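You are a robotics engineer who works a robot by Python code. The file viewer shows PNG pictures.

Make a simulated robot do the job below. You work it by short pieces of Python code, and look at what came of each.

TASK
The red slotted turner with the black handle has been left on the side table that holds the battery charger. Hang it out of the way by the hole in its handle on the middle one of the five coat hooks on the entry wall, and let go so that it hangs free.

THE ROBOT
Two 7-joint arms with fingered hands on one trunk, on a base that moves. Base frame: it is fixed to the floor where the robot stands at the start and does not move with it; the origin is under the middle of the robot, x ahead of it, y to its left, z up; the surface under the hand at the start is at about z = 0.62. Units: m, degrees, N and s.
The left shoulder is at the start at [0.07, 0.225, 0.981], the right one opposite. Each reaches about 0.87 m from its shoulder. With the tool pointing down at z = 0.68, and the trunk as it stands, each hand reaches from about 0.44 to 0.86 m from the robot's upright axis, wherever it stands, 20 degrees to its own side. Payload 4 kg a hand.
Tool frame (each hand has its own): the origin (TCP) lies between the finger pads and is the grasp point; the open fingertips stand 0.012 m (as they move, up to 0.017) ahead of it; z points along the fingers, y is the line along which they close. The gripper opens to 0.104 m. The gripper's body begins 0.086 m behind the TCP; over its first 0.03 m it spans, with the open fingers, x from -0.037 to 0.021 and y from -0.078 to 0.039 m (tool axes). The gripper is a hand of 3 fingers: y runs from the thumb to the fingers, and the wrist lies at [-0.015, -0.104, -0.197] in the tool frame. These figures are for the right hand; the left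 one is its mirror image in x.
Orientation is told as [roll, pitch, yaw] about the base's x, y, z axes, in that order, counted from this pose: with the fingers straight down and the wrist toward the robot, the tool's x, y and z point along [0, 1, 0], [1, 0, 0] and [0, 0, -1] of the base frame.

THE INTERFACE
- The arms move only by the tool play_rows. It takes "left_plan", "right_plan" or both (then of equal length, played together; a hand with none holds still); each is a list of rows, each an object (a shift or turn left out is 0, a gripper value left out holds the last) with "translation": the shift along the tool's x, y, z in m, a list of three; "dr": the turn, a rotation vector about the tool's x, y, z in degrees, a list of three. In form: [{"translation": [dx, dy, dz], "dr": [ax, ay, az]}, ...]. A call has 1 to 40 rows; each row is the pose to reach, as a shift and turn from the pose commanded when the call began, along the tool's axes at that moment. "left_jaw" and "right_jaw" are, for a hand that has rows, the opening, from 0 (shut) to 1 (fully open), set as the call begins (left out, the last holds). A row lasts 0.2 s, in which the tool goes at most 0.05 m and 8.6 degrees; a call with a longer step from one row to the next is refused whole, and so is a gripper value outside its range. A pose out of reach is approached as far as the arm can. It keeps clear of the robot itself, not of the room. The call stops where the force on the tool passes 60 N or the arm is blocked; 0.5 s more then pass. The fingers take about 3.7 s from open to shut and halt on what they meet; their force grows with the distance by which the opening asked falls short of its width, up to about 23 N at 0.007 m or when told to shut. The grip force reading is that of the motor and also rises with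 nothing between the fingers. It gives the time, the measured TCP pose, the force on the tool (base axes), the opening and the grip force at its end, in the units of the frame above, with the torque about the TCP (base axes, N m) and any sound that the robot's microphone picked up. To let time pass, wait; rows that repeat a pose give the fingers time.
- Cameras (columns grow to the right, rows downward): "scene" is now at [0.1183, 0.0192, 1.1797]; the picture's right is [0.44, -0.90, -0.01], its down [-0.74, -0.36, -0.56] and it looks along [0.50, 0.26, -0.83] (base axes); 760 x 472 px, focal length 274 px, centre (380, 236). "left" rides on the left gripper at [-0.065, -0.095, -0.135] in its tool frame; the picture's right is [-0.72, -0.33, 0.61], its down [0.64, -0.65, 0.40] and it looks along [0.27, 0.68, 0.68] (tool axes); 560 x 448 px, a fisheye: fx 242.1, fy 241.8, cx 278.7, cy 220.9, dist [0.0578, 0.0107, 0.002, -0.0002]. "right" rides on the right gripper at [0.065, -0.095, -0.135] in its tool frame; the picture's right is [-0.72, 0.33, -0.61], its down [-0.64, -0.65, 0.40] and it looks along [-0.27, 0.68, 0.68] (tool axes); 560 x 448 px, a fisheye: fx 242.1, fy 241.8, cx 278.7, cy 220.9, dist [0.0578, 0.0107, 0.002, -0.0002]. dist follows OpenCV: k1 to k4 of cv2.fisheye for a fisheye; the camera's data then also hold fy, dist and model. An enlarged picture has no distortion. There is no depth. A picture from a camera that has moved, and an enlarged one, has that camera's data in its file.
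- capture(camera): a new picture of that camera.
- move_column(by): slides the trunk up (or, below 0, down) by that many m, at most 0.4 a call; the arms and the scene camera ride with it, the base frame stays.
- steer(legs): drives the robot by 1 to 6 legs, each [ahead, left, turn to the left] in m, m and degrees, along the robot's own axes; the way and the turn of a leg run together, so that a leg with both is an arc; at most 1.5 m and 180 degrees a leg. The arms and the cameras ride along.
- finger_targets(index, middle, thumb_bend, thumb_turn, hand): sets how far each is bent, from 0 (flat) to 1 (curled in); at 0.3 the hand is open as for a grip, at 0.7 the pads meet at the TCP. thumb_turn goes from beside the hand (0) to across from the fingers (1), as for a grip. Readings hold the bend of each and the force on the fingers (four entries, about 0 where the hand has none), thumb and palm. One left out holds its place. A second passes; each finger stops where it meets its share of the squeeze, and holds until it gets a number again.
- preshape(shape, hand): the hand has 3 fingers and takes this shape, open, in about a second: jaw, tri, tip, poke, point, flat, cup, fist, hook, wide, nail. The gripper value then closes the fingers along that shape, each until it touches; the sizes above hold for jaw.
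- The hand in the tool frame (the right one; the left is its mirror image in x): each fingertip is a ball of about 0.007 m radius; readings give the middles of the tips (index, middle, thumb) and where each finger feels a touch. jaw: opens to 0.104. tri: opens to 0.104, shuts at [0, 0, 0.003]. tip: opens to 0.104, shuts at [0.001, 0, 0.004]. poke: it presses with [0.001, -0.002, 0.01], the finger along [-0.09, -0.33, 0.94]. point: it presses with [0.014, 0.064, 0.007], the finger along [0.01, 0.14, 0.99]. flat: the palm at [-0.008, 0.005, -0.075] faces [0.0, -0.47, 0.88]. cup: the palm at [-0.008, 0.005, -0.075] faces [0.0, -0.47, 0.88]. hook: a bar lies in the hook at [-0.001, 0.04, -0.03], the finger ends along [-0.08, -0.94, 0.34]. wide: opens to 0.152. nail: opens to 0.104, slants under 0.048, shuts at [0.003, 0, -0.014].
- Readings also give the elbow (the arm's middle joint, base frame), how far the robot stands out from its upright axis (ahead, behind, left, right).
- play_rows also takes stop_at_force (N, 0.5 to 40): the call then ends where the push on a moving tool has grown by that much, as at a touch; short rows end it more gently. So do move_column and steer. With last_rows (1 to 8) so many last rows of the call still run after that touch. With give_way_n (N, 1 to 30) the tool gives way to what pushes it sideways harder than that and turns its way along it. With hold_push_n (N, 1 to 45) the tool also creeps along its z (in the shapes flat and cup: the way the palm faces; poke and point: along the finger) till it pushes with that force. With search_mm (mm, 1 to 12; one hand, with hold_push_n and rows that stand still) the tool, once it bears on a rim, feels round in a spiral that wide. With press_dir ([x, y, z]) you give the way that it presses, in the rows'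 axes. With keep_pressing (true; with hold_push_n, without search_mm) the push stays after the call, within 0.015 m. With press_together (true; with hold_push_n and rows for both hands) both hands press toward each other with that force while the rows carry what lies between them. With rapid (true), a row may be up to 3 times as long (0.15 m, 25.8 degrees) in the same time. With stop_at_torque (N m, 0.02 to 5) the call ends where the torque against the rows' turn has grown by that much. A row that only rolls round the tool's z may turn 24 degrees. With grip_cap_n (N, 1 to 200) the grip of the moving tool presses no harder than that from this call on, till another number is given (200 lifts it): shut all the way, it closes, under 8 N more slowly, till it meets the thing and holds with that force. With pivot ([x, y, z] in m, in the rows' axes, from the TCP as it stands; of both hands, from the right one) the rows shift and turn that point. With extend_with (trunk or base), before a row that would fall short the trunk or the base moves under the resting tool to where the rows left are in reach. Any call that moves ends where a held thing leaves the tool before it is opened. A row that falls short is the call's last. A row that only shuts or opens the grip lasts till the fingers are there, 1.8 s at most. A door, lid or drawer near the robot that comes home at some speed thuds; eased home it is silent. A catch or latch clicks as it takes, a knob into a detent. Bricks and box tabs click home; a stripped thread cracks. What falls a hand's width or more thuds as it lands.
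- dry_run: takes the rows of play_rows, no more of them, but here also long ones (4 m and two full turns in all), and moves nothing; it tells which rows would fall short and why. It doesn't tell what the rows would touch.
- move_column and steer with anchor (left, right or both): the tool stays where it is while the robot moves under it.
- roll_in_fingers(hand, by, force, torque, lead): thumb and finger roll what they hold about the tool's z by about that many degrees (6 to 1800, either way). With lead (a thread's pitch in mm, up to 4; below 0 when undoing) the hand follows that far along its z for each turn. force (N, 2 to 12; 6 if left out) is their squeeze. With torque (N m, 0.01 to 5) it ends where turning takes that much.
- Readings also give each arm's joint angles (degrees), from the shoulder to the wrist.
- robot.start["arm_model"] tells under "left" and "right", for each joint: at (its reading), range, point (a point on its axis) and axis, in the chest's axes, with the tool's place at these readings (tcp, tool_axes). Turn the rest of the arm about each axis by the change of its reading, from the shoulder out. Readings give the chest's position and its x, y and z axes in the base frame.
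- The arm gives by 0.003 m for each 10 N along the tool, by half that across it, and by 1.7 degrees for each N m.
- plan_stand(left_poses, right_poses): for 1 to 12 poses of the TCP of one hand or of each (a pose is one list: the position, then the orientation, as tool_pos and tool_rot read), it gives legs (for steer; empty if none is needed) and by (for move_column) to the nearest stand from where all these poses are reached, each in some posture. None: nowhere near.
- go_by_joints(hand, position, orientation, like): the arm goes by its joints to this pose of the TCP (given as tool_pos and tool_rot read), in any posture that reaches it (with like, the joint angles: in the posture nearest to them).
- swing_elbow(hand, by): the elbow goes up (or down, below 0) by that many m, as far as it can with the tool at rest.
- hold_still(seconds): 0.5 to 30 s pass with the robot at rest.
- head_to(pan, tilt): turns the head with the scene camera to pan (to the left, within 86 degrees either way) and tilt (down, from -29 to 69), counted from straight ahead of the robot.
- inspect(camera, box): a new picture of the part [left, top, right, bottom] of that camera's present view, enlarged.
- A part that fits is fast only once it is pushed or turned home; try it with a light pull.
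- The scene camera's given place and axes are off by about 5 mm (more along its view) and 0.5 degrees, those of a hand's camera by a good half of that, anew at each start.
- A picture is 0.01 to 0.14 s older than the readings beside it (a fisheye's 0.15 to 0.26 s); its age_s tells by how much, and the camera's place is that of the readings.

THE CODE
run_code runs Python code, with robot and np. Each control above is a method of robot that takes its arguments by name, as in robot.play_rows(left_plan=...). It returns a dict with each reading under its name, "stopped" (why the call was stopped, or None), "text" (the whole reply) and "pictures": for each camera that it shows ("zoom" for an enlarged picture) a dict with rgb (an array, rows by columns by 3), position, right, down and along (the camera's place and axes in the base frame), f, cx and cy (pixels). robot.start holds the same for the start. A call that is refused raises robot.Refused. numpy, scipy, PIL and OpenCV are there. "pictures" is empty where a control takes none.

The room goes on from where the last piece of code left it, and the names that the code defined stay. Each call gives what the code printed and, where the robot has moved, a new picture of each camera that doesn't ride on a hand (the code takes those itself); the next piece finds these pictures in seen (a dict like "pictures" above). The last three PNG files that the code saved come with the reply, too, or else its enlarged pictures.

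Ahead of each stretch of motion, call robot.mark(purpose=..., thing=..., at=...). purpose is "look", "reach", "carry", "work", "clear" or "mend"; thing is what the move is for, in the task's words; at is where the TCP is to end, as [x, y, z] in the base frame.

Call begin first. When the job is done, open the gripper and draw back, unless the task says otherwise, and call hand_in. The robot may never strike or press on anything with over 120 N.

Request:
begin()

```text
The code runs in /workdir/runs/start0.
clock: 0.0
left_tool_pos: [0.402, 0.3539, 0.8707]
left_tool_rot: [0.2, 0.1, 0.2]
left_force: [0.0, 0.3, -0.6]
left_moment: [0.0, 0.0, 0.0]
left_gripper_width: 0.1035
left_grip_force: 0.1
left_shape: jaw
left_bend: [0.3, 0.3, 0.3, 0.97]
left_finger forces: [0.1, 0.0, 0.0, 0.1, 0.0, 0.0]
left_fingertips: [[-0.0064, 0.0581, 0.0032], [0.0109, 0.059, 0.0038], [-0.0006, -0.0594, 0.0022]]
left_joint angles: [-1.5, 64.9, 32.6, 137.8, 71.1, -98.3, 31.7]
left_elbow: [0.0932, 0.5224, 0.8599]
right_tool_pos: [0.6105, -0.0318, 0.9071]
right_tool_rot: [0.0, 0.0, 0.0]
right_force: [0.1, 0.2, -0.5]
right_moment: [0.04, 0.0, -0.02]
right_gripper_width: 0.1037
right_grip_force: 0.1
right_shape: jaw
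right_bend: [0.3, 0.3, 0.3, 0.97]
right_finger forces: [0.1, 0.1, 0.0, 0.1, 0.0, 0.1]
right_fingertips: [[0.006, 0.0577, 0.0029], [-0.0114, 0.0593, 0.0038], [-0.0003, -0.0585, 0.003]]
right_joint angles: [64.6, 15.4, -22.8, 97.2, 22.9, -115.3, 43.0]
right_elbow: [0.3881, -0.2313, 0.8779]
trunk travel left (down, up): [-0.396, 0.544]
robot x, y, heading: [0.0015, 0.0018, 0.3]
stands out: [0.686, 0.305, 0.59, 0.314]
chest position: [0.0036, -0.0111, 0.9833]
chest axes: [[1.0, 0.0, -0.0022], [0.0, 0.9999, 0.0112], [0.0022, -0.0112, 0.9999]]
head pan, tilt: [26.3, 55.8]
at 0 s; pictures: scene
```

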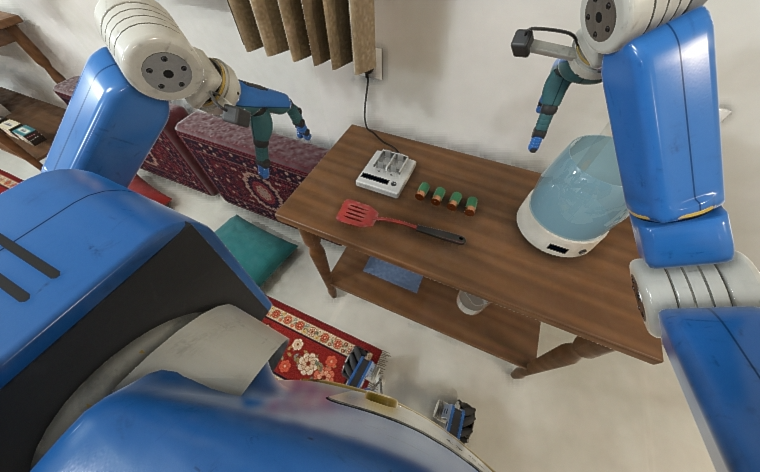

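```python
print(robot.start.keys())
for k,v in robot.start.items():
    if k not in ('pictures','text'): print(k, v)
p=robot.start['pictures']['scene']
print({k:v for k,v in p.items() if k!='rgb'})
r=robot.inspect(camera='scene', box=[320,170,480,270])
print(r['text'])
print({k:v for k,v in r['pictures']['zoom'].items() if k!='rgb'}, r['pictures']['zoom']['rgb'].shape)
```

```text
dict_keys(['stopped', 'text', 'clock', 'left_tool_pos', 'left_tool_rot', 'left_force', 'left_moment', 'left_gripper_width', 'left_grip_force', 'left_shape', 'left_bend', 'left_finger forces', 'left_fingertips', 'left_joint angles', 'left_elbow', 'right_tool_pos', 'right_tool_rot', 'right_force', 'right_moment', 'right_gripper_width', 'right_grip_force', 'right_shape', 'right_bend', 'right_finger forces', 'right_fingertips', 'right_joint angles', 'right_elbow', 'trunk travel left (down, up)', 'robot x, y, heading', 'stands out', 'chest position', 'chest axes', 'head pan, tilt', 'pictures', 'arm_model'])
stopped None
clock 0.0
left_tool_pos [0.402, 0.3539, 0.8707]
left_tool_rot [0.2, 0.1, 0.2]
left_force [0.0, 0.3, -0.6]
left_moment [0.0, 0.0, 0.0]
left_gripper_width 0.1035
left_grip_force 0.1
left_shape jaw
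left_bend [0.3, 0.3, 0.3, 0.97]
left_finger forces [0.1, 0.0, 0.0, 0.1, 0.0, 0.0]
left_fingertips [[-0.0064, 0.0581, 0.0032], [0.0109, 0.059, 0.0038], [-0.0006, -0.0594, 0.0022]]
left_joint angles [-1.5, 64.9, 32.6, 137.8, 71.1, -98.3, 31.7]
left_elbow [0.0932, 0.5224, 0.8599]
right_tool_pos [0.6105, -0.0318, 0.9071]
right_tool_rot [0.0, 0.0, 0.0]
right_force [0.1, 0.2, -0.5]
right_moment [0.04, 0.0, -0.02]
right_gripper_width 0.1037
right_grip_force 0.1
right_shape jaw
right_bend [0.3, 0.3, 0.3, 0.97]
right_finger forces [0.1, 0.1, 0.0, 0.1, 0.0, 0.1]
right_fingertips [[0.006, 0.0577, 0.0029], [-0.0114, 0.0593, 0.0038], [-0.0003, -0.0585, 0.003]]
right_joint angles [64.6, 15.4, -22.8, 97.2, 22.9, -115.3, 43.0]
right_elbow [0.3881, -0.2313, 0.8779]
trunk travel left (down, up) [-0.396, 0.544]
robot x, y, heading [0.0015, 0.0018, 0.3]
stands out [0.686, 0.305, 0.59, 0.314]
chest position [0.0036, -0.0111, 0.9833]
chest axes [[1.0, 0.0, -0.0022], [0.0, 0.9999, 0.0112], [0.0022, -0.0112, 0.9999]]
head pan, tilt [26.3, 55.8]
arm_model {'left': {'at': [-1.46, 64.91, 32.58, 137.81, 71.12, -98.33, 31.72], 'range': [[-66.0, 170.0], [-23.0, 147.0], [-147.0, 147.0], [2.0, 144.0], [-164.0, 164.0], [-115.0, 115.0], [-172.0, 172.0]], 'point': [[0.0678, 0.1659, -0.0033], [0.0673, 0.2359, -0.0041], [0.0658, 0.3224, -0.0457], [0.0877, 0.5314, -0.1289], [0.1661, 0.503, -0.0623], [0.2931, 0.3928, 0.0758], [0.3264, 0.392, 0.032]], 'axis': [[0.0006, -0.9586, -0.2848], [0.9997, 0.0073, -0.0222], [0.0162, -0.9008, 0.4339], [0.5242, -0.3619, -0.7709], [-0.5838, 0.5063, -0.6347], [-0.417, -0.8577, -0.3007], [-0.6047, 0.0148, 0.7963]], 'slides': [False, False, False, False, False, False, False], 'tcp': [0.3983, 0.374, -0.1207], 'tool_axes': [[-0.0021, 0.9998, -0.0202], [1.0, 0.0022, 0.0036], [0.0036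, -0.0202, -0.9998]]}, 'right': {'at': [64.59, 15.39, -22.8, 97.2, 22.87, -115.33, 43.03], 'range': [[-66.0, 170.0], [-23.0, 147.0], [-147.0, 147.0], [2.0, 144.0], [-164.0, 164.0], [-115.0, 115.0], [-172.0, 172.0]], 'point': [[0.0678, -0.1441, 0.0002], [0.0865, -0.2104, 0.0122], [0.1732, -0.2202, -0.0277], [0.3872, -0.2241, -0.1005], [0.4428, -0.16, -0.0359], [0.5009, -0.0222, 0.1222], [0.5342, -0.0232, 0.0785]], 'axis': [[-0.0007, -0.952, 0.3062], [-0.4273, -0.2765, -0.8608], [0.9037, -0.1015, -0.416], [0.1911, -0.7738, 0.6039], [0.2669, 0.6331, 0.7267], [0.5432, -0.7216, 0.4292], [0.6054, -0.0175, -0.7957]], 'slides': [False, False, False, False, False, False, False], 'tcp': [0.6062, -0.0115, -0.0748], 'tool_axes': [[-0.0001, 0.9998, -0.0221], [1.0, 0.0002, 0.0045], [0.0045, -0.0221, -0.9997]]}}
{'position': array([0.1183, 0.0192, 1.1797]), 'right': array([ 0.4426, -0.8966, -0.011 ]), 'down': array([-0.7429, -0.3598, -0.5644]), 'along': array([ 0.5021,  0.258 , -0.8254]), 'f': 274.0, 'cx': 380.0, 'cy': 236.0, 'age_s': 0.131}
4.72 times; it has an f, cx and cy of its own
{'position': array([0.1183, 0.0192, 1.1797]), 'right': array([ 0.4426, -0.8966, -0.011 ]), 'down': array([-0.7429, -0.3598, -0.5644]), 'along': array([ 0.5021,  0.258 , -0.8254]), 'f': 1293.4, 'cx': 285.6, 'cy': 311.5, 'age_s': 0.131} (472, 760, 3)
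at 0 s; pictures: 002_zoom.png
```

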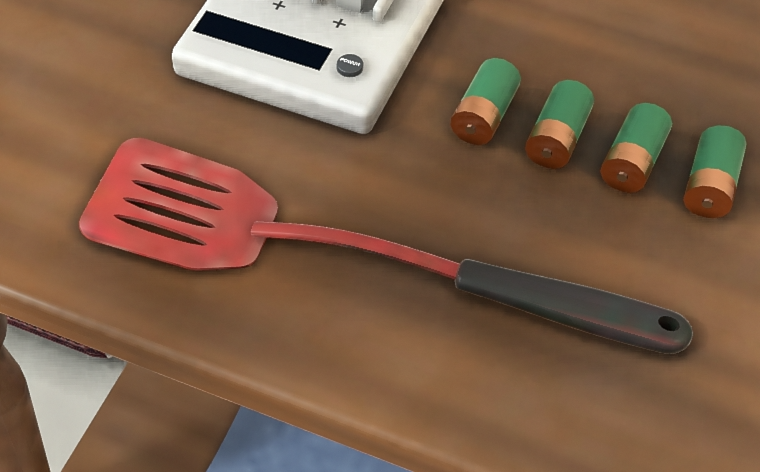

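```python
from PIL import Image
import cv2
def save(p,name):
    Image.fromarray(p['rgb']).save(name)
pics={}
pics['s0']=robot.start['pictures']['scene']
pics['z0']=r['pictures']['zoom']
r=robot.inspect(camera='scene', box=[405,210,485,260]); pics['z0h']=r['pictures']['zoom']; save(pics['z0h'],'z0h.png')
for c in ('left','right'):
    r=robot.capture(camera=c); pics[c+'0']=r['pictures'][c]; save(pics[c+'0'],c+'0.png')
    print({k:v for k,v in pics[c+'0'].items() if k!='rgb'})
```

```text
{'position': array([0.3071, 0.2895, 1.0048]), 'right': array([-0.3259, -0.7183, -0.6146]), 'down': array([-0.6539,  0.6408, -0.4023]), 'along': array([ 0.6828,  0.2707, -0.6785]), 'f': 242.1, 'cx': 278.7, 'cy': 220.9, 'fy': 241.8, 'dist': array([ 0.0578,  0.0107,  0.002 , -0.0002]), 'model': 'fisheye', 'age_s': 0.184}
{'position': array([0.5149, 0.0325, 1.0401]), 'right': array([ 0.3269, -0.7194,  0.6129]), 'down': array([-0.6521, -0.6411, -0.4047]), 'along': array([ 0.6841, -0.2673, -0.6787]), 'f': 242.1, 'cx': 278.7, 'cy': 220.9, 'fy': 241.8, 'dist': array([ 0.0578,  0.0107,  0.002 , -0.0002]), 'model': 'fisheye', 'age_s': 0.19}
at 0 s; pictures: z0h.png, left0.png, right0.png
```

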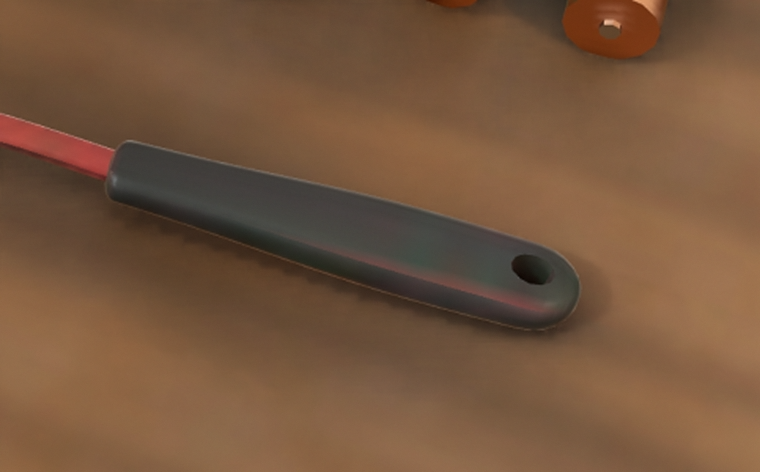

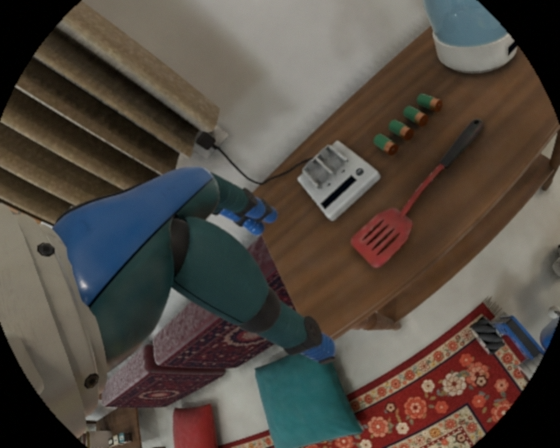

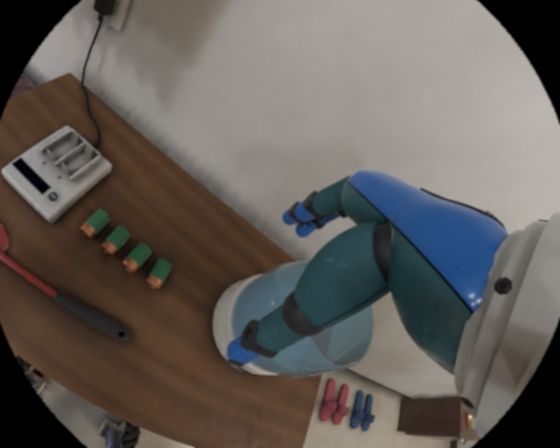

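```python
r=robot.inspect(camera='left', box=[340,100,510,280]); pics['zl0']=r['pictures']['zoom']; save(pics['zl0'],'zl0.png')
r=robot.inspect(camera='right', box=[0,230,150,360]); pics['zr0']=r['pictures']['zoom']; save(pics['zr0'],'zr0.png')
robot.mark(purpose='look', thing='coat hooks on the entry wall', at=robot.start['right_tool_pos'])
r=robot.head_to(pan=-80, tilt=10)
print(r['text'])
```

```text
clock: 2.2
left_tool_pos: [0.4018, 0.3553, 0.8703]
left_tool_rot: [0.3, 0.2, 0.3]
left_force: [-0.4, 1.1, 0.2]
left_moment: [-0.02, 0.06, -0.02]
left_gripper_width: 0.1035
left_grip_force: 0.1
left_shape: jaw
left_bend: [0.3, 0.3, 0.3, 0.97]
left_finger forces: [0.0, 0.1, 0.0, 0.0, 0.1, 0.0]
left_fingertips: [[-0.0064, 0.0581, 0.0032], [0.0109, 0.059, 0.0038], [-0.0006, -0.0594, 0.0022]]
left_joint angles: [-1.5, 64.9, 32.7, 137.8, 71.2, -98.4, 31.7]
left_elbow: [0.0888, 0.5216, 0.8584]
right_tool_pos: [0.6106, -0.032, 0.9074]
right_tool_rot: [0.1, 0.0, 0.0]
right_force: [0.1, 0.6, 0.2]
right_moment: [0.0, 0.04, 0.01]
right_gripper_width: 0.1037
right_grip_force: 0.2
right_shape: jaw
right_bend: [0.3, 0.3, 0.3, 0.97]
right_finger forces: [0.1, 0.0, 0.0, 0.0, 0.0, 0.1]
right_fingertips: [[0.006, 0.0577, 0.0029], [-0.0114, 0.0593, 0.0038], [-0.0003, -0.0585, 0.003]]
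right_joint angles: [64.6, 15.4, -22.7, 97.2, 22.9, -115.3, 43.0]
right_elbow: [0.3881, -0.2313, 0.8779]
trunk travel left (down, up): [-0.396, 0.544]
robot x, y, heading: [0.0015, 0.0018, 0.3]
stands out: [0.686, 0.305, 0.59, 0.314]
chest position: [0.0035, -0.0111, 0.9833]
chest axes: [[1.0, 0.0, -0.0022], [0.0, 0.9999, 0.0112], [0.0022, -0.0112, 0.9999]]
head pan, tilt: [-79.9, 10.0]
at 2 s; pictures: scene, zl0.png, zr0.png
```

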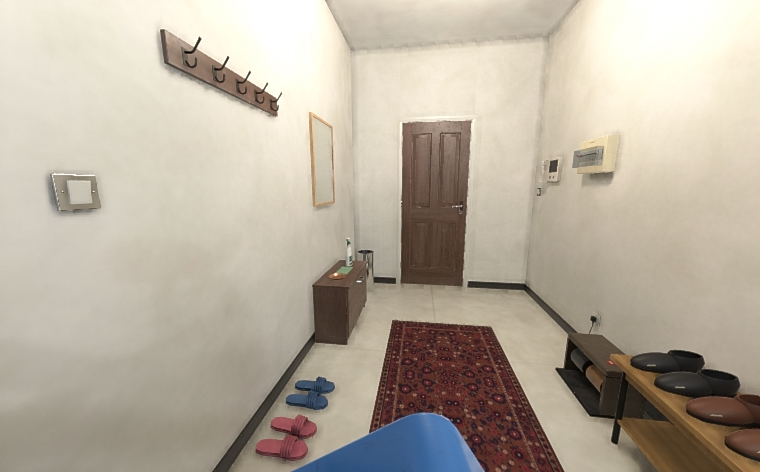

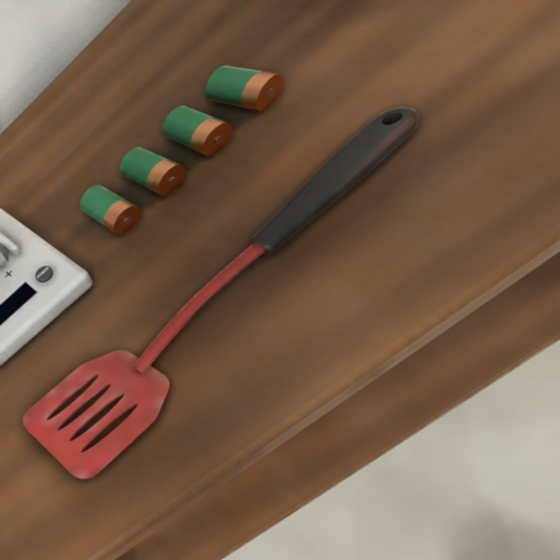

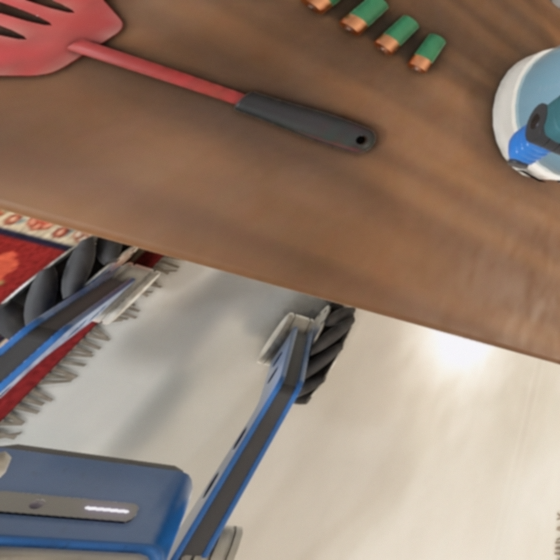

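```python
pics['s1']=seen['scene']
print({k:v for k,v in pics['s1'].items() if k!='rgb'})
r=robot.inspect(camera='scene', box=[150,20,300,125]); pics['z1']=r['pictures']['zoom']; save(pics['z1'],'z1.png')
r=robot.inspect(camera='scene', box=[205,55,285,105]); pics['z1b']=r['pictures']['zoom']; save(pics['z1b'],'z1b.png')
for n in ('z1','z1b','zl0','zr0','z0h'): print(n,{k:v for k,v in pics[n].items() if k!='rgb'})
```

```text
{'position': array([ 0.0696, -0.109 ,  1.2501]), 'right': array([-9.846e-01, -1.750e-01,  2.000e-04]), 'down': array([-0.0325,  0.1817, -0.9828]), 'along': array([ 0.172 , -0.9677, -0.1845]), 'f': 274.0, 'cx': 380.0, 'cy': 236.0, 'age_s': 0.111}
z1 {'position': array([ 0.0696, -0.109 ,  1.2501]), 'right': array([-9.846e-01, -1.750e-01,  2.000e-04]), 'down': array([-0.0325,  0.1817, -0.9828]), 'along': array([ 0.172 , -0.9677, -0.1845]), 'f': 1231.8, 'cx': 1076.8, 'cy': 971.0, 'age_s': 0.111}
z1b {'position': array([ 0.0696, -0.109 ,  1.2501]), 'right': array([-9.846e-01, -1.750e-01,  2.000e-04]), 'down': array([-0.0325,  0.1817, -0.9828]), 'along': array([ 0.172 , -0.9677, -0.1845]), 'f': 2586.8, 'cx': 1654.4, 'cy': 1708.6, 'age_s': 0.111}
zl0 {'position': array([0.3071, 0.2895, 1.0048]), 'right': array([-0.3259, -0.7183, -0.6146]), 'down': array([-0.6539,  0.6408, -0.4023]), 'along': array([ 0.6828,  0.2707, -0.6785]), 'f': 491.1, 'cx': -127.4, 'cy': 377.8, 'age_s': 0.184}
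zr0 {'position': array([0.5149, 0.0325, 1.0401]), 'right': array([ 0.3269, -0.7194,  0.6129]), 'down': array([-0.6521, -0.6411, -0.4047]), 'along': array([ 0.6841, -0.2673, -0.6787]), 'f': 266.2, 'cx': 570.6, 'cy': -11.0, 'age_s': 0.19}
z0h {'position': array([0.1183, 0.0192, 1.1797]), 'right': array([ 0.4426, -0.8966, -0.011 ]), 'down': array([-0.7429, -0.3598, -0.5644]), 'along': array([ 0.5021,  0.258 , -0.8254]), 'f': 2586.8, 'cx': -233.6, 'cy': 245.4, 'age_s': 0.131}
at 2 s; pictures: z1.png, z1b.png
```

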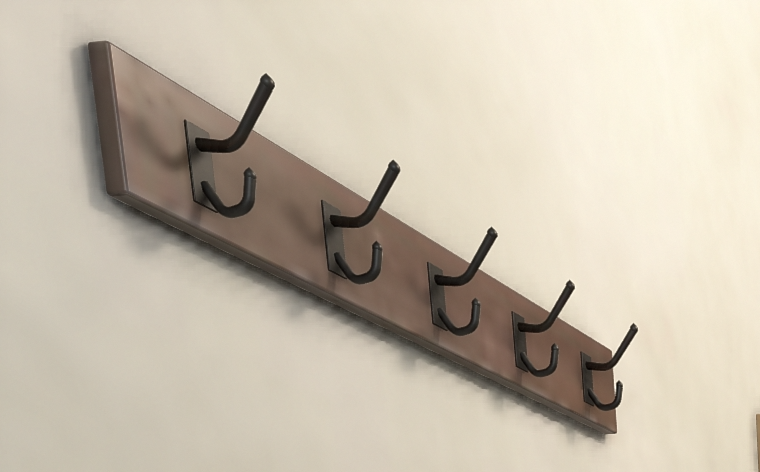

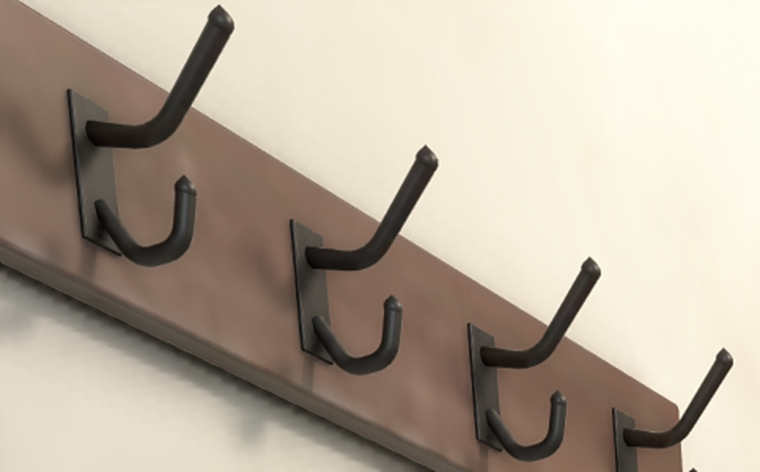

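```python
np.set_printoptions(precision=4, suppress=True)
def ray(p,u,v):
    if p.get('model')=='fisheye':
        K=np.array([[p['f'],0,p['cx']],[0,p['fy'],p['cy']],[0,0,1.]])
        x,y=cv2.fisheye.undistortPoints(np.array([[[u,v]]],float),K,np.array(p['dist'],float))[0,0]
    else:
        x=(u-p['cx'])/p['f']; y=(v-p['cy'])/p['f']
    d=np.array(p['right'])*x+np.array(p['down'])*y+np.array(p['along'])
    return np.array(p['position'],float), d/np.linalg.norm(d)
def onz(p,u,v,z):
    o,d=ray(p,u,v); return o+d*(z-o[2])/d[2]
def onplane(p,u,v,p0,n):
    o,d=ray(p,u,v); return o+d*np.dot(np.array(p0)-o,n)/np.dot(d,n)
def tri(obs):
    A=np.zeros((3,3));b=np.zeros(3);R=[]
    for p,u,v in obs:
        o,d=ray(p,u,v);M=np.eye(3)-np.outer(d,d);A+=M;b+=M@o;R.append((o,M))
    X=np.linalg.solve(A,b)
    return X,np.array([np.linalg.norm(M@(X-o)) for o,M in R])
def proj(p,X):
    q=np.array(X)-np.array(p['position']);c=np.array([q@p['right'],q@p['down'],q@p['along']])
    if p.get('model')=='fisheye':
        rr=np.hypot(c[0],c[1]);th=np.arctan2(rr,c[2]);k=p['dist'];td=th*(1+k[0]*th**2+k[1]*th**4+k[2]*th**6+k[3]*th**8)
        return np.array([p['cx']+p['f']*td*c[0]/rr,p['cy']+p['fy']*td*c[1]/rr])
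    return np.array([p['cx']+p['f']*c[0]/c[2],p['cy']+p['f']*c[1]/c[2]])
s1=pics['s1']
for uv in [(222,471),(270,405),(313,343),(396,283),(467,287),(525,290),(575,340)]:
    print(uv,onz(s1,*uv,0))
print('slippers',[onz(s1,*uv,0.01) for uv in [(256,449),(308,452),(317,430),(334,387),(295,386)]])
print('cabinet',[onz(s1,*uv,0.0) for uv in [(315,343),(347,344)]])
print('rug',[onz(s1,*uv,0.0) for uv in [(392,320),(491,326),(370,430),(560,470)]])
print('shoe racks',[onz(s1,*uv,0.0) for uv in [(555,370),(590,415),(614,444)]])
print('hole top',tri([(pics['z0h'],532,269),(pics['zl0'],392,118),(pics['zr0'],361,140)]))
print('neck on blade',tri([(pics['z0'],253,228),(pics['zl0'],140,367),(pics['zr0'],72,46)]))
print('handle start',tri([(pics['z0'],459,270),(pics['zl0'],259,247),(pics['zr0'],241,98)]))
print('handle end',tri([(pics['z0'],692,333),(pics['zl0'],414,111),(pics['zr0'],377,142)]))
s0=pics['s0']
print('table',[onz(s0,*uv,0.62) for uv in [(277,215),(352,125),(662,360)]])
print('table corner',tri([(s0,352,125),(pics['right0'],70,73)]))
```

```text
(222, 471) [ 0.9357 -0.9739  0.    ]
(270, 405) [ 0.9347 -1.3506  0.    ]
(313, 343) [ 0.9496 -1.9873  0.    ]
(396, 283) [ 0.4553 -3.4611  0.    ]
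(467, 287) [-0.4295 -3.476   0.    ]
(525, 290) [-1.1057 -3.4964  0.    ]
(575, 340) [-1.1439 -2.404   0.    ]
slippers [array([ 0.8439, -1.0859,  0.01  ]), array([ 0.5933, -1.1153,  0.01  ]), array([ 0.5983, -1.2342,  0.01  ]), array([ 0.615 , -1.5404,  0.01  ]), array([ 0.8584, -1.5059,  0.01  ])]
cabinet [array([ 0.9338, -1.9901,  0.    ]), array([ 0.6768, -2.0216,  0.    ])]
rug [array([ 0.3756, -2.4756,  0.    ]), array([-0.5158, -2.5216,  0.    ]), array([ 0.3322, -1.2914,  0.    ]), array([-0.5441, -1.2416,  0.    ])]
shoe racks [array([-0.8191, -1.9712,  0.    ]), array([-0.8439, -1.5962,  0.    ]), array([-0.8622, -1.4247,  0.    ])]
hole top (array([0.5325, 0.0131, 0.6316]), array([0.0022, 0.0029, 0.0011]))
neck on blade (array([0.5016, 0.237 , 0.6224]), array([0.0033, 0.0033, 0.0019]))
handle start (array([0.5189, 0.1234, 0.6287]), array([0.0027, 0.0021, 0.0019]))
handle end (array([ 0.5359, -0.0017,  0.623 ]), array([0.0011, 0.0012, 0.0011]))
table [array([0.4008, 0.4671, 0.62  ]), array([0.8304, 0.4847, 0.62  ]), array([ 0.4368, -0.4049,  0.62  ])]
table corner (array([0.8494, 0.4987, 0.6098]), array([0.0046, 0.0046]))
at 2 s; pictures: none, as the robot has not moved
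```

```python
z1=pics['z1'];z1b=pics['z1b']
for uv in [(199,143),(334,220),(438,280),(521,327),(589,366)]:
    print(onplane(z1,*uv,[0.925,0,0],[1,0,0]))
b=onplane(z1b,311,257,[0.925,0,0],[1,0,0]);print('base',b)
for n,uv in dict(tip=(426,146),knob=(426,160),bend=(366,261),mid=(395,212),lbase=(318,323),lbot=(362,366),lknob=(393,307),ltip=(392,296)).items():
    print(n,onplane(z1b,*uv,b,[0,1,0]))
print(np.dot(b-z1b['position'],z1b['along'])/z1b['f'], np.linalg.norm(b-z1b['position']))
zh=pics['z0h']
for uv in [(512,265),(553,273),(527,254),(537,285),(580,288),(532,269),(120,142),(108,195),(500,234),(490,300)]:
    print(uv,onz(zh,*uv,0.632))
r=robot.inspect(camera='scene', box=[232,66,256,96]); pics['z1c']=r['pictures']['zoom']; save(pics['z1c'],'z1c.png')
r=robot.inspect(camera='right', box=[50,285,135,345]); pics['zr0b']=r['pictures']['zoom']; save(pics['zr0b'],'zr0b.png')
r=robot.inspect(camera='left', box=[430,112,490,175]); pics['zl0b']=r['pictures']['zoom']; save(pics['zl0b'],'zl0b.png')
```

```text
[ 0.925  -1.0309  1.7048]
[ 0.925  -1.1685  1.7015]
[ 0.925  -1.3038  1.6977]
[ 0.925  -1.4378  1.6948]
[ 0.925  -1.571   1.6914]
base [ 0.925  -1.3024  1.6975]
tip [ 0.8607 -1.3024  1.7411]
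knob [ 0.8613 -1.3024  1.7352]
bend [ 0.8965 -1.3024  1.694 ]
mid [ 0.8794 -1.3024  1.7141]
lbase [ 0.9244 -1.3024  1.6687]
lbot [ 0.9032 -1.3024  1.6487]
lknob [ 0.8845 -1.3024  1.6734]
ltip [ 0.8845 -1.3024  1.6782]
0.00047140873241352705 1.534933493899964
(512, 265) [0.5287 0.0171 0.632 ]
(553, 273) [0.5308 0.0071 0.632 ]
(527, 254) [0.5336 0.0147 0.632 ]
(537, 285) [0.5255 0.0096 0.632 ]
(580, 288) [ 0.5294 -0.0004  0.632 ]
(532, 269) [0.5297 0.0122 0.632 ]
(120, 142) [0.5216 0.1212 0.632 ]
(108, 195) [0.5043 0.1176 0.632 ]
(500, 234) [0.5366 0.0227 0.632 ]
(490, 300) [0.516  0.0189 0.632 ]
at 2 s; pictures: z1c.png, zr0b.png, zl0b.png
```

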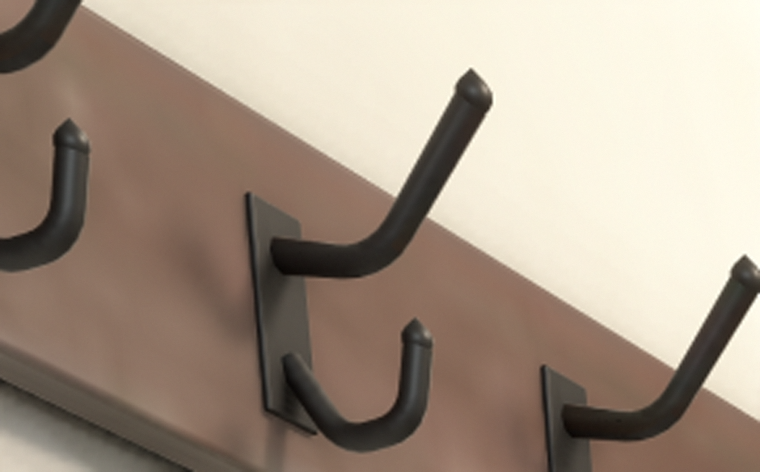

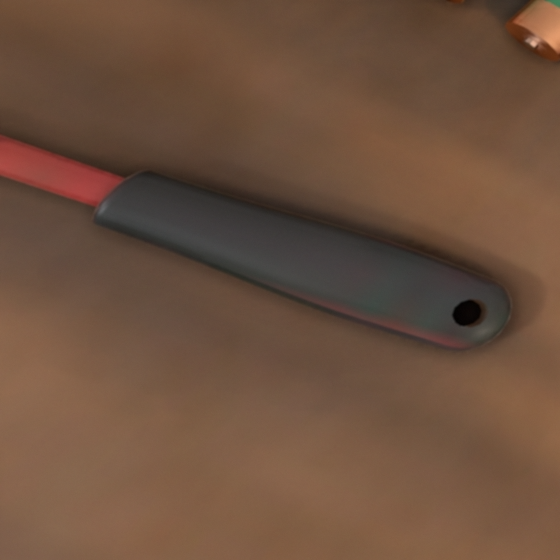

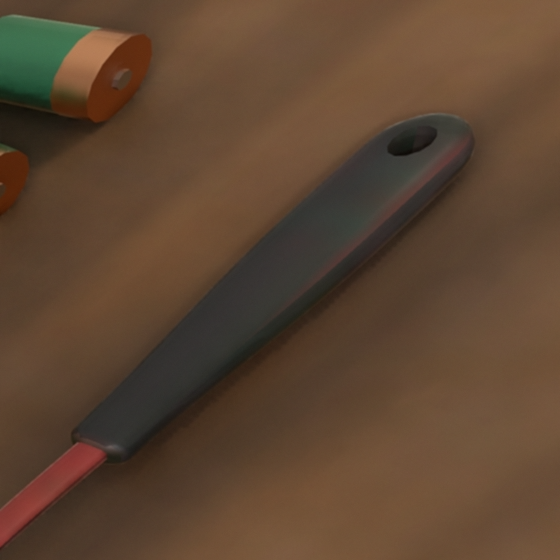

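```python
def projN(p,X):
    q=X-np.array(p['position']);c=np.stack([q@p['right'],q@p['down'],q@p['along']],-1)
    if p.get('model')=='fisheye':
        rr=np.hypot(c[...,0],c[...,1]);th=np.arctan2(rr,c[...,2]);k=p['dist'];td=th*(1+k[0]*th**2+k[1]*th**4+k[2]*th**6+k[3]*th**8)
        return np.stack([p['cx']+p['f']*td*c[...,0]/rr,p['cy']+p['fy']*td*c[...,1]/rr],-1)
    return np.stack([p['cx']+p['f']*c[...,0]/c[...,2],p['cy']+p['f']*c[...,1]/c[...,2]],-1)
def rectify(p,o,eu,ev,w,h,res,grid=0.01,gain=1.0):
    uu,vv=np.meshgrid(np.arange(int(w/res))*res,np.arange(int(h/res))*res)
    X=np.array(o)+uu[...,None]*np.array(eu)+vv[...,None]*np.array(ev)
    m=projN(p,X).astype(np.float32)
    im=cv2.remap(p['rgb'],m[...,0],m[...,1],cv2.INTER_CUBIC)
    im=np.clip(im.astype(float)*gain,0,255).astype(np.uint8)
    if grid:
        s=int(round(grid/res)); im[::s,:]=(im[::s,:]*0.5+np.array([0,127,127])).astype(np.uint8); im[:,::s]=(im[:,::s]*0.5+np.array([0,127,127])).astype(np.uint8)
    return im
r=robot.inspect(camera='scene', box=[175,33,207,71]); pics['z1d']=r['pictures']['zoom']; save(pics['z1d'],'z1d.png')
im=rectify(pics['z1d'],[0.935,-1.0309,1.76],[-1,0,0],[0,0,-1],0.09,0.12,0.0002)
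im2=rectify(pics['z1c'],[0.935,-1.3024,1.753],[-1,0,0],[0,0,-1],0.09,0.12,0.0002)
Image.fromarray(np.hstack([im,im2])).save('prof.png')
ims=[rectify(pics[n],[0.555,0.135,0.632],[0,-1,0],[-1,0,0],0.15,0.06,0.0002,gain=1.8) for n in ('z0h','zr0b','zl0b')]
Image.fromarray(np.vstack(ims)).save('handle.png')
```

```text
at 2 s; pictures: z1d.png, prof.png, handle.png
```

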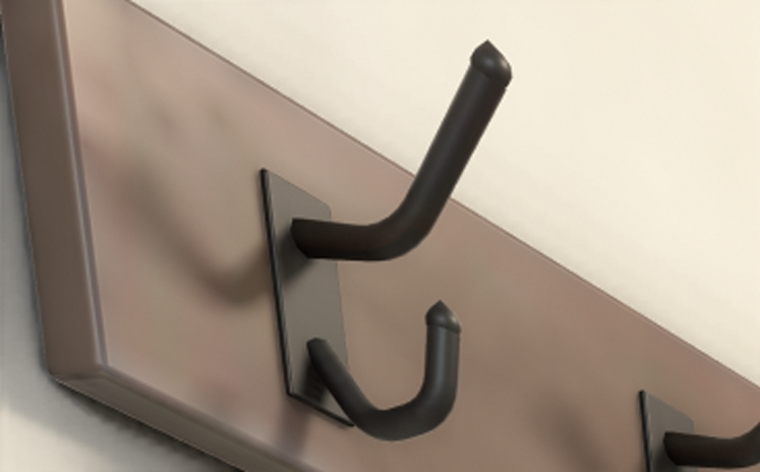

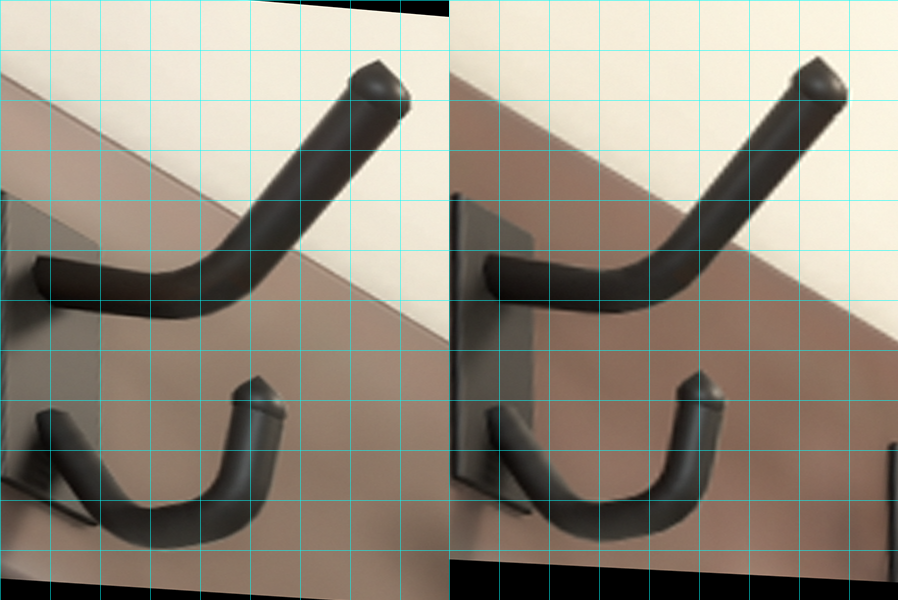

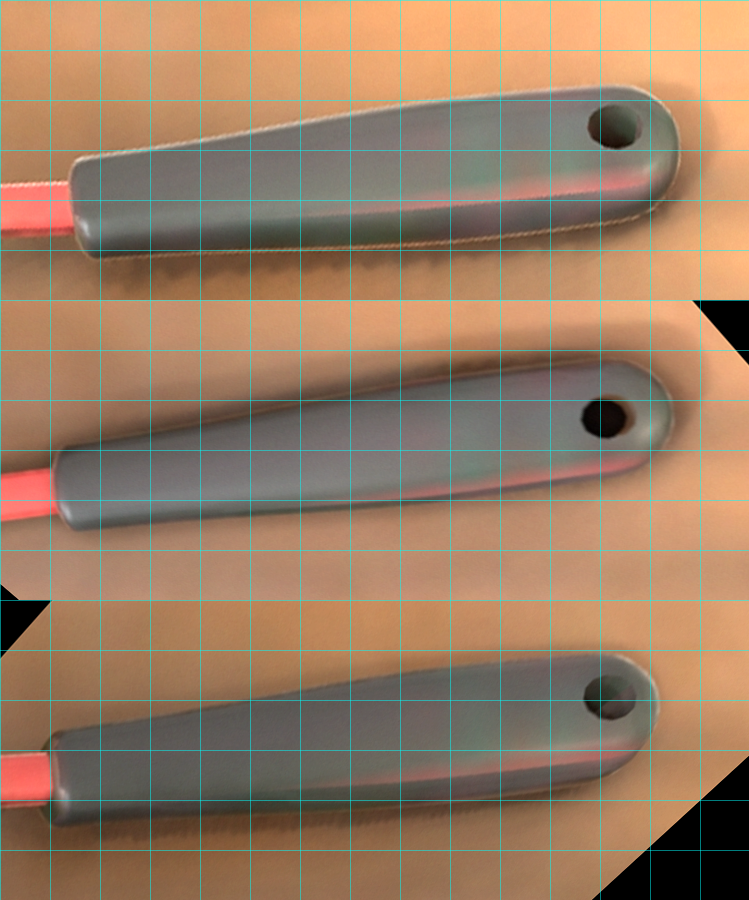

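```python
from scipy.spatial.transform import Rotation as Ro
from scipy.optimize import least_squares
AM=robot.start['arm_model']
R0=np.array([[0,1,0],[1,0,0],[0,0,-1.]]).T
def rpy2R(rpy): return Ro.from_euler('xyz',rpy,degrees=True).as_matrix()@R0
def R2rpy(R): return Ro.from_matrix(R@R0.T).as_euler('xyz',degrees=True)
def fk(side,q):
    m=AM[side];R=np.eye(3);t=np.zeros(3);pts=[]
    for i in range(7):
        p=np.array(m['point'][i]);a=np.array(m['axis'][i]);a=a/np.linalg.norm(a)
        pts.append(R@p+t)
        Ri=Ro.from_rotvec(a*np.radians(q[i]-m['at'][i])).as_matrix()
        t=t+R@(p-Ri@p);R=R@Ri
    return R@np.array(m['tcp'])+t, R@np.array(m['tool_axes']).T, np.array(pts)
def ik(side,p,R,q0,w=1e-4):
    rg=np.array(AM[side]['range']);q0=np.clip(q0,rg[:,0]+.01,rg[:,1]-.01)
    def f(q):
        a,b,_=fk(side,q)
        return np.r_[(a-p),0.3*Ro.from_matrix(b@R.T).as_rotvec(),w*np.radians(q-q0)]
    s=least_squares(f,q0,bounds=(rg[:,0],rg[:,1]),max_nfev=60)
    return s.x,np.linalg.norm(s.fun[:6])
def Rth(th):  # th=0: turner level, hole end to the wall; th=90: hanging upright
    c,s=np.cos(np.radians(th)),np.sin(np.radians(th))
    return np.array([[-c,0,-s],[0,1,0],[s,0,-c]]).T
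Jt=np.array([0.8845,-1.3024,1.678])
def poses(L=0.063):
    out=[]
    for th,h in [(5,Jt+[0,0,0.008]),(45,Jt+[0.004,0,-0.024]),(90,Jt+[0.018,0,-0.029])]:
        R=Rth(th);out.append((h+R@np.array([L,0,-0.005]),R))
    return out
rng=np.random.default_rng(0)
def segdist(a,b,c,d):
    s=np.linspace(0,1,30)[:,None];P=a+(b-a)*s;Q=c+(d-c)*s
    return np.linalg.norm(P[:,None]-Q[None],axis=2).min()
def evalstand(side,bx,dy,hd,cz=1.52,n=10):
    Rb=Ro.from_euler('z',hd,degrees=True).as_matrix();cb=np.array([bx,Jt[1]+dy,cz])
    rg=np.array(AM[side]['range']);res=[]
    d=Jt-cb;d[2]=0;d/=np.linalg.norm(d);cam=cb+Rb@np.array([0.05,0,0.267])+0.097*d
    for k in range(n):
        q=np.array([90,30,0,60,0,-60,0])+rng.normal(size=7)*[25,25,50,20,60,20,70];qs=[];ok=True;vis=[]
        for p,R in poses():
            q,e=ik(side,Rb.T@(p-cb),Rb.T@R,q)
            if e>1e-3: ok=False;break
            qs.append(q);pts=fk(side,q)[2]@Rb.T+cb;vis.append(segdist(cam,Jt,pts[3],pts[5]))
        if ok:
            qs=np.array(qs);res.append((np.minimum(qs-rg[:,0],rg[:,1]-qs).min(),qs,vis))
    res.sort(key=lambda a:-a[0]);return res
import time
t0=time.time()
for side,bx,dy,hd in [('left',.22,-.25,0),('left',.22,-.4,0),('left',.22,-.55,0),('left',.22,-.55,30),('left',.22,-.1,0),('right',.22,0,0),('right',.22,0.2,0),('right',.15,0.1,0)]:
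    res=evalstand(side,bx,dy,hd,n=8)
    print(side,bx,dy,hd,len(res))
    for m,qs,vis in res[:2]: print('  ',round(m,1),qs[0].round(),qs[-1].round(),np.round(vis,3))
print(time.time()-t0)
```

```text
left 0.22 -0.25 0 6
   0.0 [ 115.   -7.   66.   56. -107. -114.   47.] [ 46. -19.  14. 111. -60. -59. 102.] [0.043 0.026 0.147]
   0.0 [ 113.   -6.   63.   56. -104. -115.   47.] [ 46. -19.  14. 111. -60. -59. 102.] [0.042 0.026 0.147]
left 0.22 -0.4 0 6
   0.2 [ 110.    7.   65.   56. -102. -105.   36.] [ 65. -23.  56. 114. -33. -44.  62.] [0.038 0.007 0.142]
   0.0 [ 125.    5.   97.   57. -130.  -91.   43.] [118. -23. 123. 114.   2. -29. -11.] [0.043 0.006 0.142]
left 0.22 -0.55 0 7
   18.2 [ 111.   30.   70.   36. -100.  -97.   38.] [ 81.  -5.  84. 102. -11. -46.  29.] [0.008 0.025 0.144]
   14.2 [ 108.   31.   58.   36.  -88. -101.   37.] [ 77.  -4.  79. 102. -12. -47.  35.] [0.004 0.031 0.144]
left 0.22 -0.55 30 0
left 0.22 -0.1 0 0
right 0.22 0 0 6
   20.8 [115.  36. -63.  41. 126. -94. -48.] [ 83.  59. -66. 111.  13. -34.  -5.] [0.187 0.115 0.154]
   18.0 [112.  35. -54.  41. 118. -97. -46.] [ 76.  55. -57. 111.  18. -35. -16.] [0.183 0.115 0.154]
right 0.22 0.2 0 7
   11.5 [ 114.   56.  -76.   41.  137. -104.  -64.] [  95.   89.  -92.  112.  122.    9. -105.] [0.199 0.164 0.188]
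   2.5 [ 103.   50.  -41.   41.  110. -112.  -58.] [ 45.  71. -24. 110.  71. -21. -73.] [0.185 0.164 0.188]
right 0.15 0.1 0 0
7.179155588150024
at 2 s; pictures: none, as the robot has not moved
```

```python
from scipy.spatial.transform import Slerp
last={'r':None}
def pose(r,side='right'): return np.array(r[side+'_tool_pos']),rpy2R(r[side+'_tool_rot'])
def rows_from(p0,Rr,plist):
    return [{'translation':(Rr.T@(p-p0)).tolist(),'dr':np.degrees(Ro.from_matrix(Rr.T@R).as_rotvec()).tolist()} for p,R in plist]
def ease(n):
    s=np.arange(1,n+1)/n; return 0.5*s+0.5*(3*s**2-2*s**3)
def line(p0,Ra,p1,Rb,n,ctrl=None):
    sl=Slerp([0,1],Ro.from_matrix([Ra,Rb]));out=[]
    for s in ease(n):
        p=p0+(p1-p0)*s if ctrl is None else (1-s)**2*p0+2*s*(1-s)*np.array(ctrl)+s*s*p1
        out.append((p,sl(min(s,1)).as_matrix()))
    return out
def brief(r,sides=('right',)):
    last['r']=r
    print('stopped',r['stopped'],'clock',r['clock'])
    for s in sides:
        for k in ('tool_pos','tool_rot','force','moment','gripper_width','grip_force','finger forces','fingertips','joint angles'):
            print(' ',s,k,r.get(s+'_'+k))
    known=set(robot.start.keys())
    for k in r:
        if k not in known: print('  *',k,r[k])
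p0=np.array([0.6106,-0.032,0.9074]);Ra=rpy2R([0,0,0])
Rg=rpy2R([0,0,7.3]);pg=np.array([0.524,0.0755,0.635])
pre=pg+[0,0,0.045]
rows=rows_from(p0,Ra,line(p0,Ra,pre,Rg,10,ctrl=pg+[0,0,0.17]))
print(robot.dry_run(right_plan=rows)['text'])
robot.mark(purpose='reach',thing='red slotted turner',at=pg.tolist())
r=robot.play_rows(right_plan=rows,right_jaw=0.33);brief(r)
print(r['pictures'].keys())
time.sleep(0.3)
c=robot.capture(camera='right');pics['r1']=c['pictures']['right'];save(pics['r1'],'r1.png')
c=robot.inspect(camera='right',box=[200,200,370,370]);pics['zr1']=c['pictures']['zoom'];save(pics['zr1'],'zr1.png')
c=robot.inspect(camera='left',box=[390,70,510,190]);pics['zl1']=c['pictures']['zoom'];save(pics['zl1'],'zl1.png')
```

```text
every row is in reach
right fingertips at the last pose, as now bent (base frame): [[0.58, 0.09, 0.676], [0.583, 0.073, 0.675], [0.465, 0.069, 0.677]]
stopped None clock 5.2
  right tool_pos [0.5241, 0.076, 0.6787]
  right tool_rot [-0.2, -0.1, 7.1]
  right force [0.1, 0.7, -0.3]
  right moment [0.0, 0.01, 0.0]
  right gripper_width 0.0337
  right grip_force 0.1
  right finger forces [0.1, 0.0, 0.0, 0.0, 0.0, 0.1]
  right fingertips [[0.0064, 0.0245, 0.003], [-0.0105, 0.0239, 0.0032], [0.0, -0.025, 0.0026]]
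  right joint angles [45.9, 11.3, -52.0, 101.0, 12.4, -95.9, 59.7]
  * right joints allow a turn about the tool's z of [110.0, -190.0]
dict_keys([])
at 5 s; pictures: scene, r1.png, zr1.png, zl1.png
```

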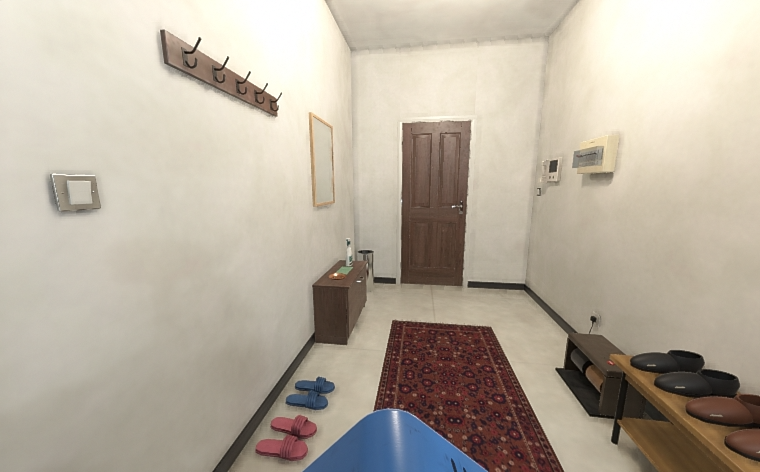

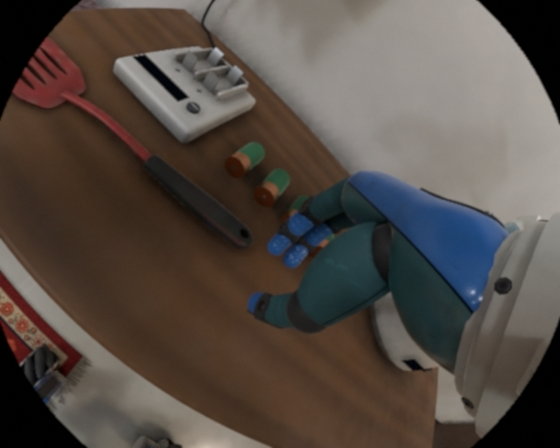

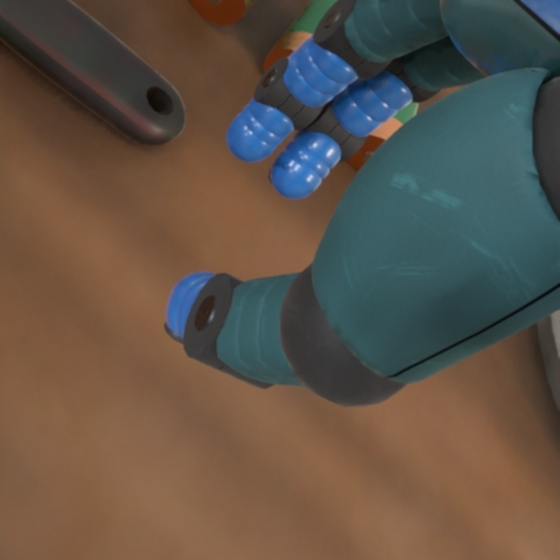

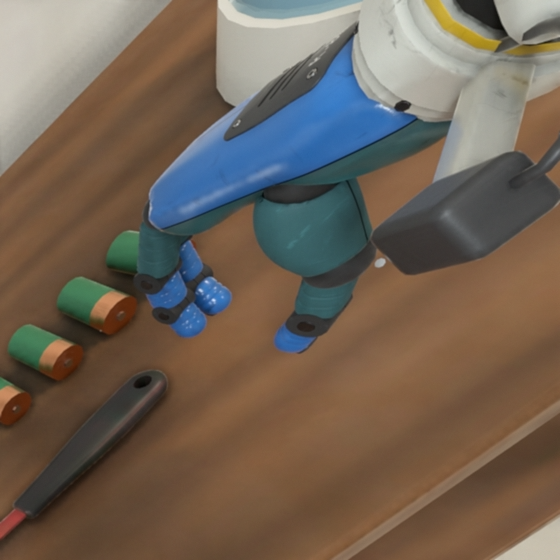

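```python
c=robot.inspect(camera='right',box=[135,140,265,260]);pics['zr1b']=c['pictures']['zoom'];save(pics['zr1b'],'zr1b.png')
c=robot.inspect(camera='right',box=[215,205,265,255]);pics['zr1c']=c['pictures']['zoom']
Image.fromarray(np.clip(pics['zr1c']['rgb']*2.0,0,255).astype(np.uint8)).save('zr1c.png')
print('hole',tri([(pics['r1'],244,233),(pics['zr0b'],468,313)]))
print('batt',tri([(pics['r1'],235,167),(pics['z0'],472,128)]),tri([(pics['r1'],264,196),(pics['z0'],547,151)]))
p,R=pose(r)
for t in r['right_fingertips']:
    X=p+R@np.array(t);print(X,proj(pics['zr1'],X),proj(pics['zl1'],X))
im=rectify(pics['zr1b'],[0.555,0.135,0.632],[0,-1,0],[-1,0,0],0.15,0.06,0.0002,gain=1.8)
Image.fromarray(im).save('handle2.png')
```

```text
hole (array([0.5369, 0.0602, 0.6607]), array([0.0455, 0.0455]))
batt (array([0.6018, 0.1511, 0.6451]), array([0.0036, 0.0036])) (array([0.6174, 0.1092, 0.6316]), array([0.0037, 0.0037]))
[0.5476 0.0854 0.6757] [246.9892 117.9589] [183.8745 325.0639]
[0.5491 0.0685 0.6756] [288.8573 156.6051] [208.8612 302.0851]
[0.4993 0.0729 0.6761] [195.5723 286.2643] [287.8393 337.0242]
at 5 s; pictures: zr1b.png, zr1c.png, handle2.png
```

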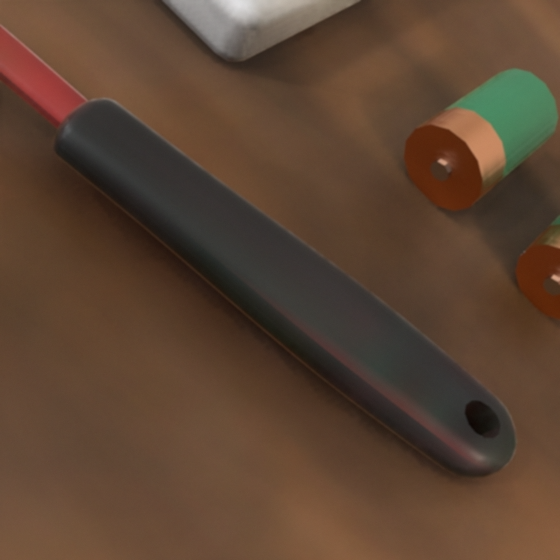

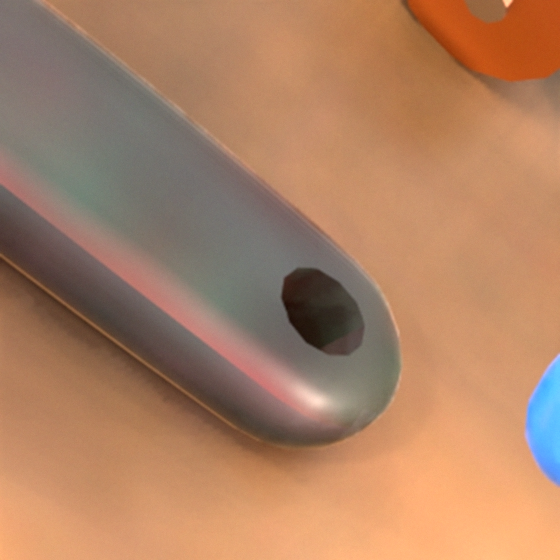

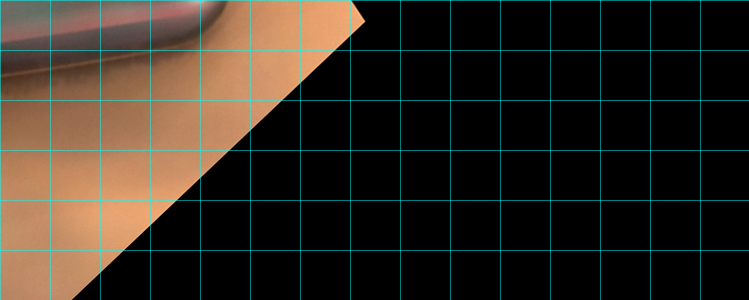

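```python
c=robot.capture(camera='left');pics['l1']=c['pictures']['left']
Image.fromarray(np.hstack([pics['left0']['rgb'],pics['l1']['rgb']])).save('lcmp.png')
print(r['text'])
c=robot.inspect(camera='left',box=[380,135,455,215]);pics['zl2']=c['pictures']['zoom'];save(pics['zl2'],'zl2.png')
c=robot.capture(camera='right');pics['r2']=c['pictures']['right']
Image.fromarray(np.hstack([pics['r1']['rgb'],pics['r2']['rgb']])).save('rcmp.png')
print('hole',tri([(pics['zr1c'],323,311),(pics['zl1'],144,381)]))
print(onz(pics['zr1c'],323,311,0.632),onz(pics['zl1'],144,381,0.632))
```

```text
clock: 5.2
left_tool_pos: [0.4017, 0.3553, 0.8703]
left_tool_rot: [0.3, 0.2, 0.3]
left_force: [0.0, 0.1, -0.1]
left_moment: [0.01, 0.0, -0.02]
left_gripper_width: 0.1035
left_grip_force: 0.0
left_shape: jaw
left_bend: [0.3, 0.3, 0.3, 0.97]
left_finger forces: [0.0, 0.1, 0.0, 0.1, 0.0, 0.0]
left_fingertips: [[-0.0064, 0.0581, 0.0032], [0.0109, 0.059, 0.0038], [-0.0006, -0.0594, 0.0022]]
left_joint angles: [-1.5, 65.0, 32.6, 137.8, 71.1, -98.4, 31.7]
left_elbow: [0.0888, 0.5216, 0.8584]
right_tool_pos: [0.5241, 0.076, 0.6787]
right_tool_rot: [-0.2, -0.1, 7.1]
right_force: [0.1, 0.7, -0.3]
right_moment: [0.0, 0.01, 0.0]
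right_gripper_width: 0.0337
right_grip_force: 0.1
right_shape: jaw
right_bend: [0.57, 0.57, 0.57, 1.0]
right_finger forces: [0.1, 0.0, 0.0, 0.0, 0.0, 0.1]
right_fingertips: [[0.0064, 0.0245, 0.003], [-0.0105, 0.0239, 0.0032], [0.0, -0.025, 0.0026]]
right_joint angles: [45.9, 11.3, -52.0, 101.0, 12.4, -95.9, 59.7]
right_elbow: [0.3249, -0.232, 0.7749]
right joints allow a turn about the tool's z of: [110.0, -190.0]
trunk travel left (down, up): [-0.396, 0.544]
robot x, y, heading: [0.0015, 0.0018, 0.3]
stands out: [0.587, 0.305, 0.59, 0.312]
chest position: [0.0033, -0.0109, 0.9835]
chest axes: [[1.0, 0.0, -0.0019], [0.0, 0.9999, 0.011], [0.0019, -0.011, 0.9999]]
head pan, tilt: [-79.9, 10.0]
hole (array([0.5653, 0.1   , 0.6312]), array([0., 0.]))
[0.5647 0.1001 0.632 ] [0.5648 0.1004 0.632 ]
at 5 s; pictures: lcmp.png, zl2.png, rcmp.png
```

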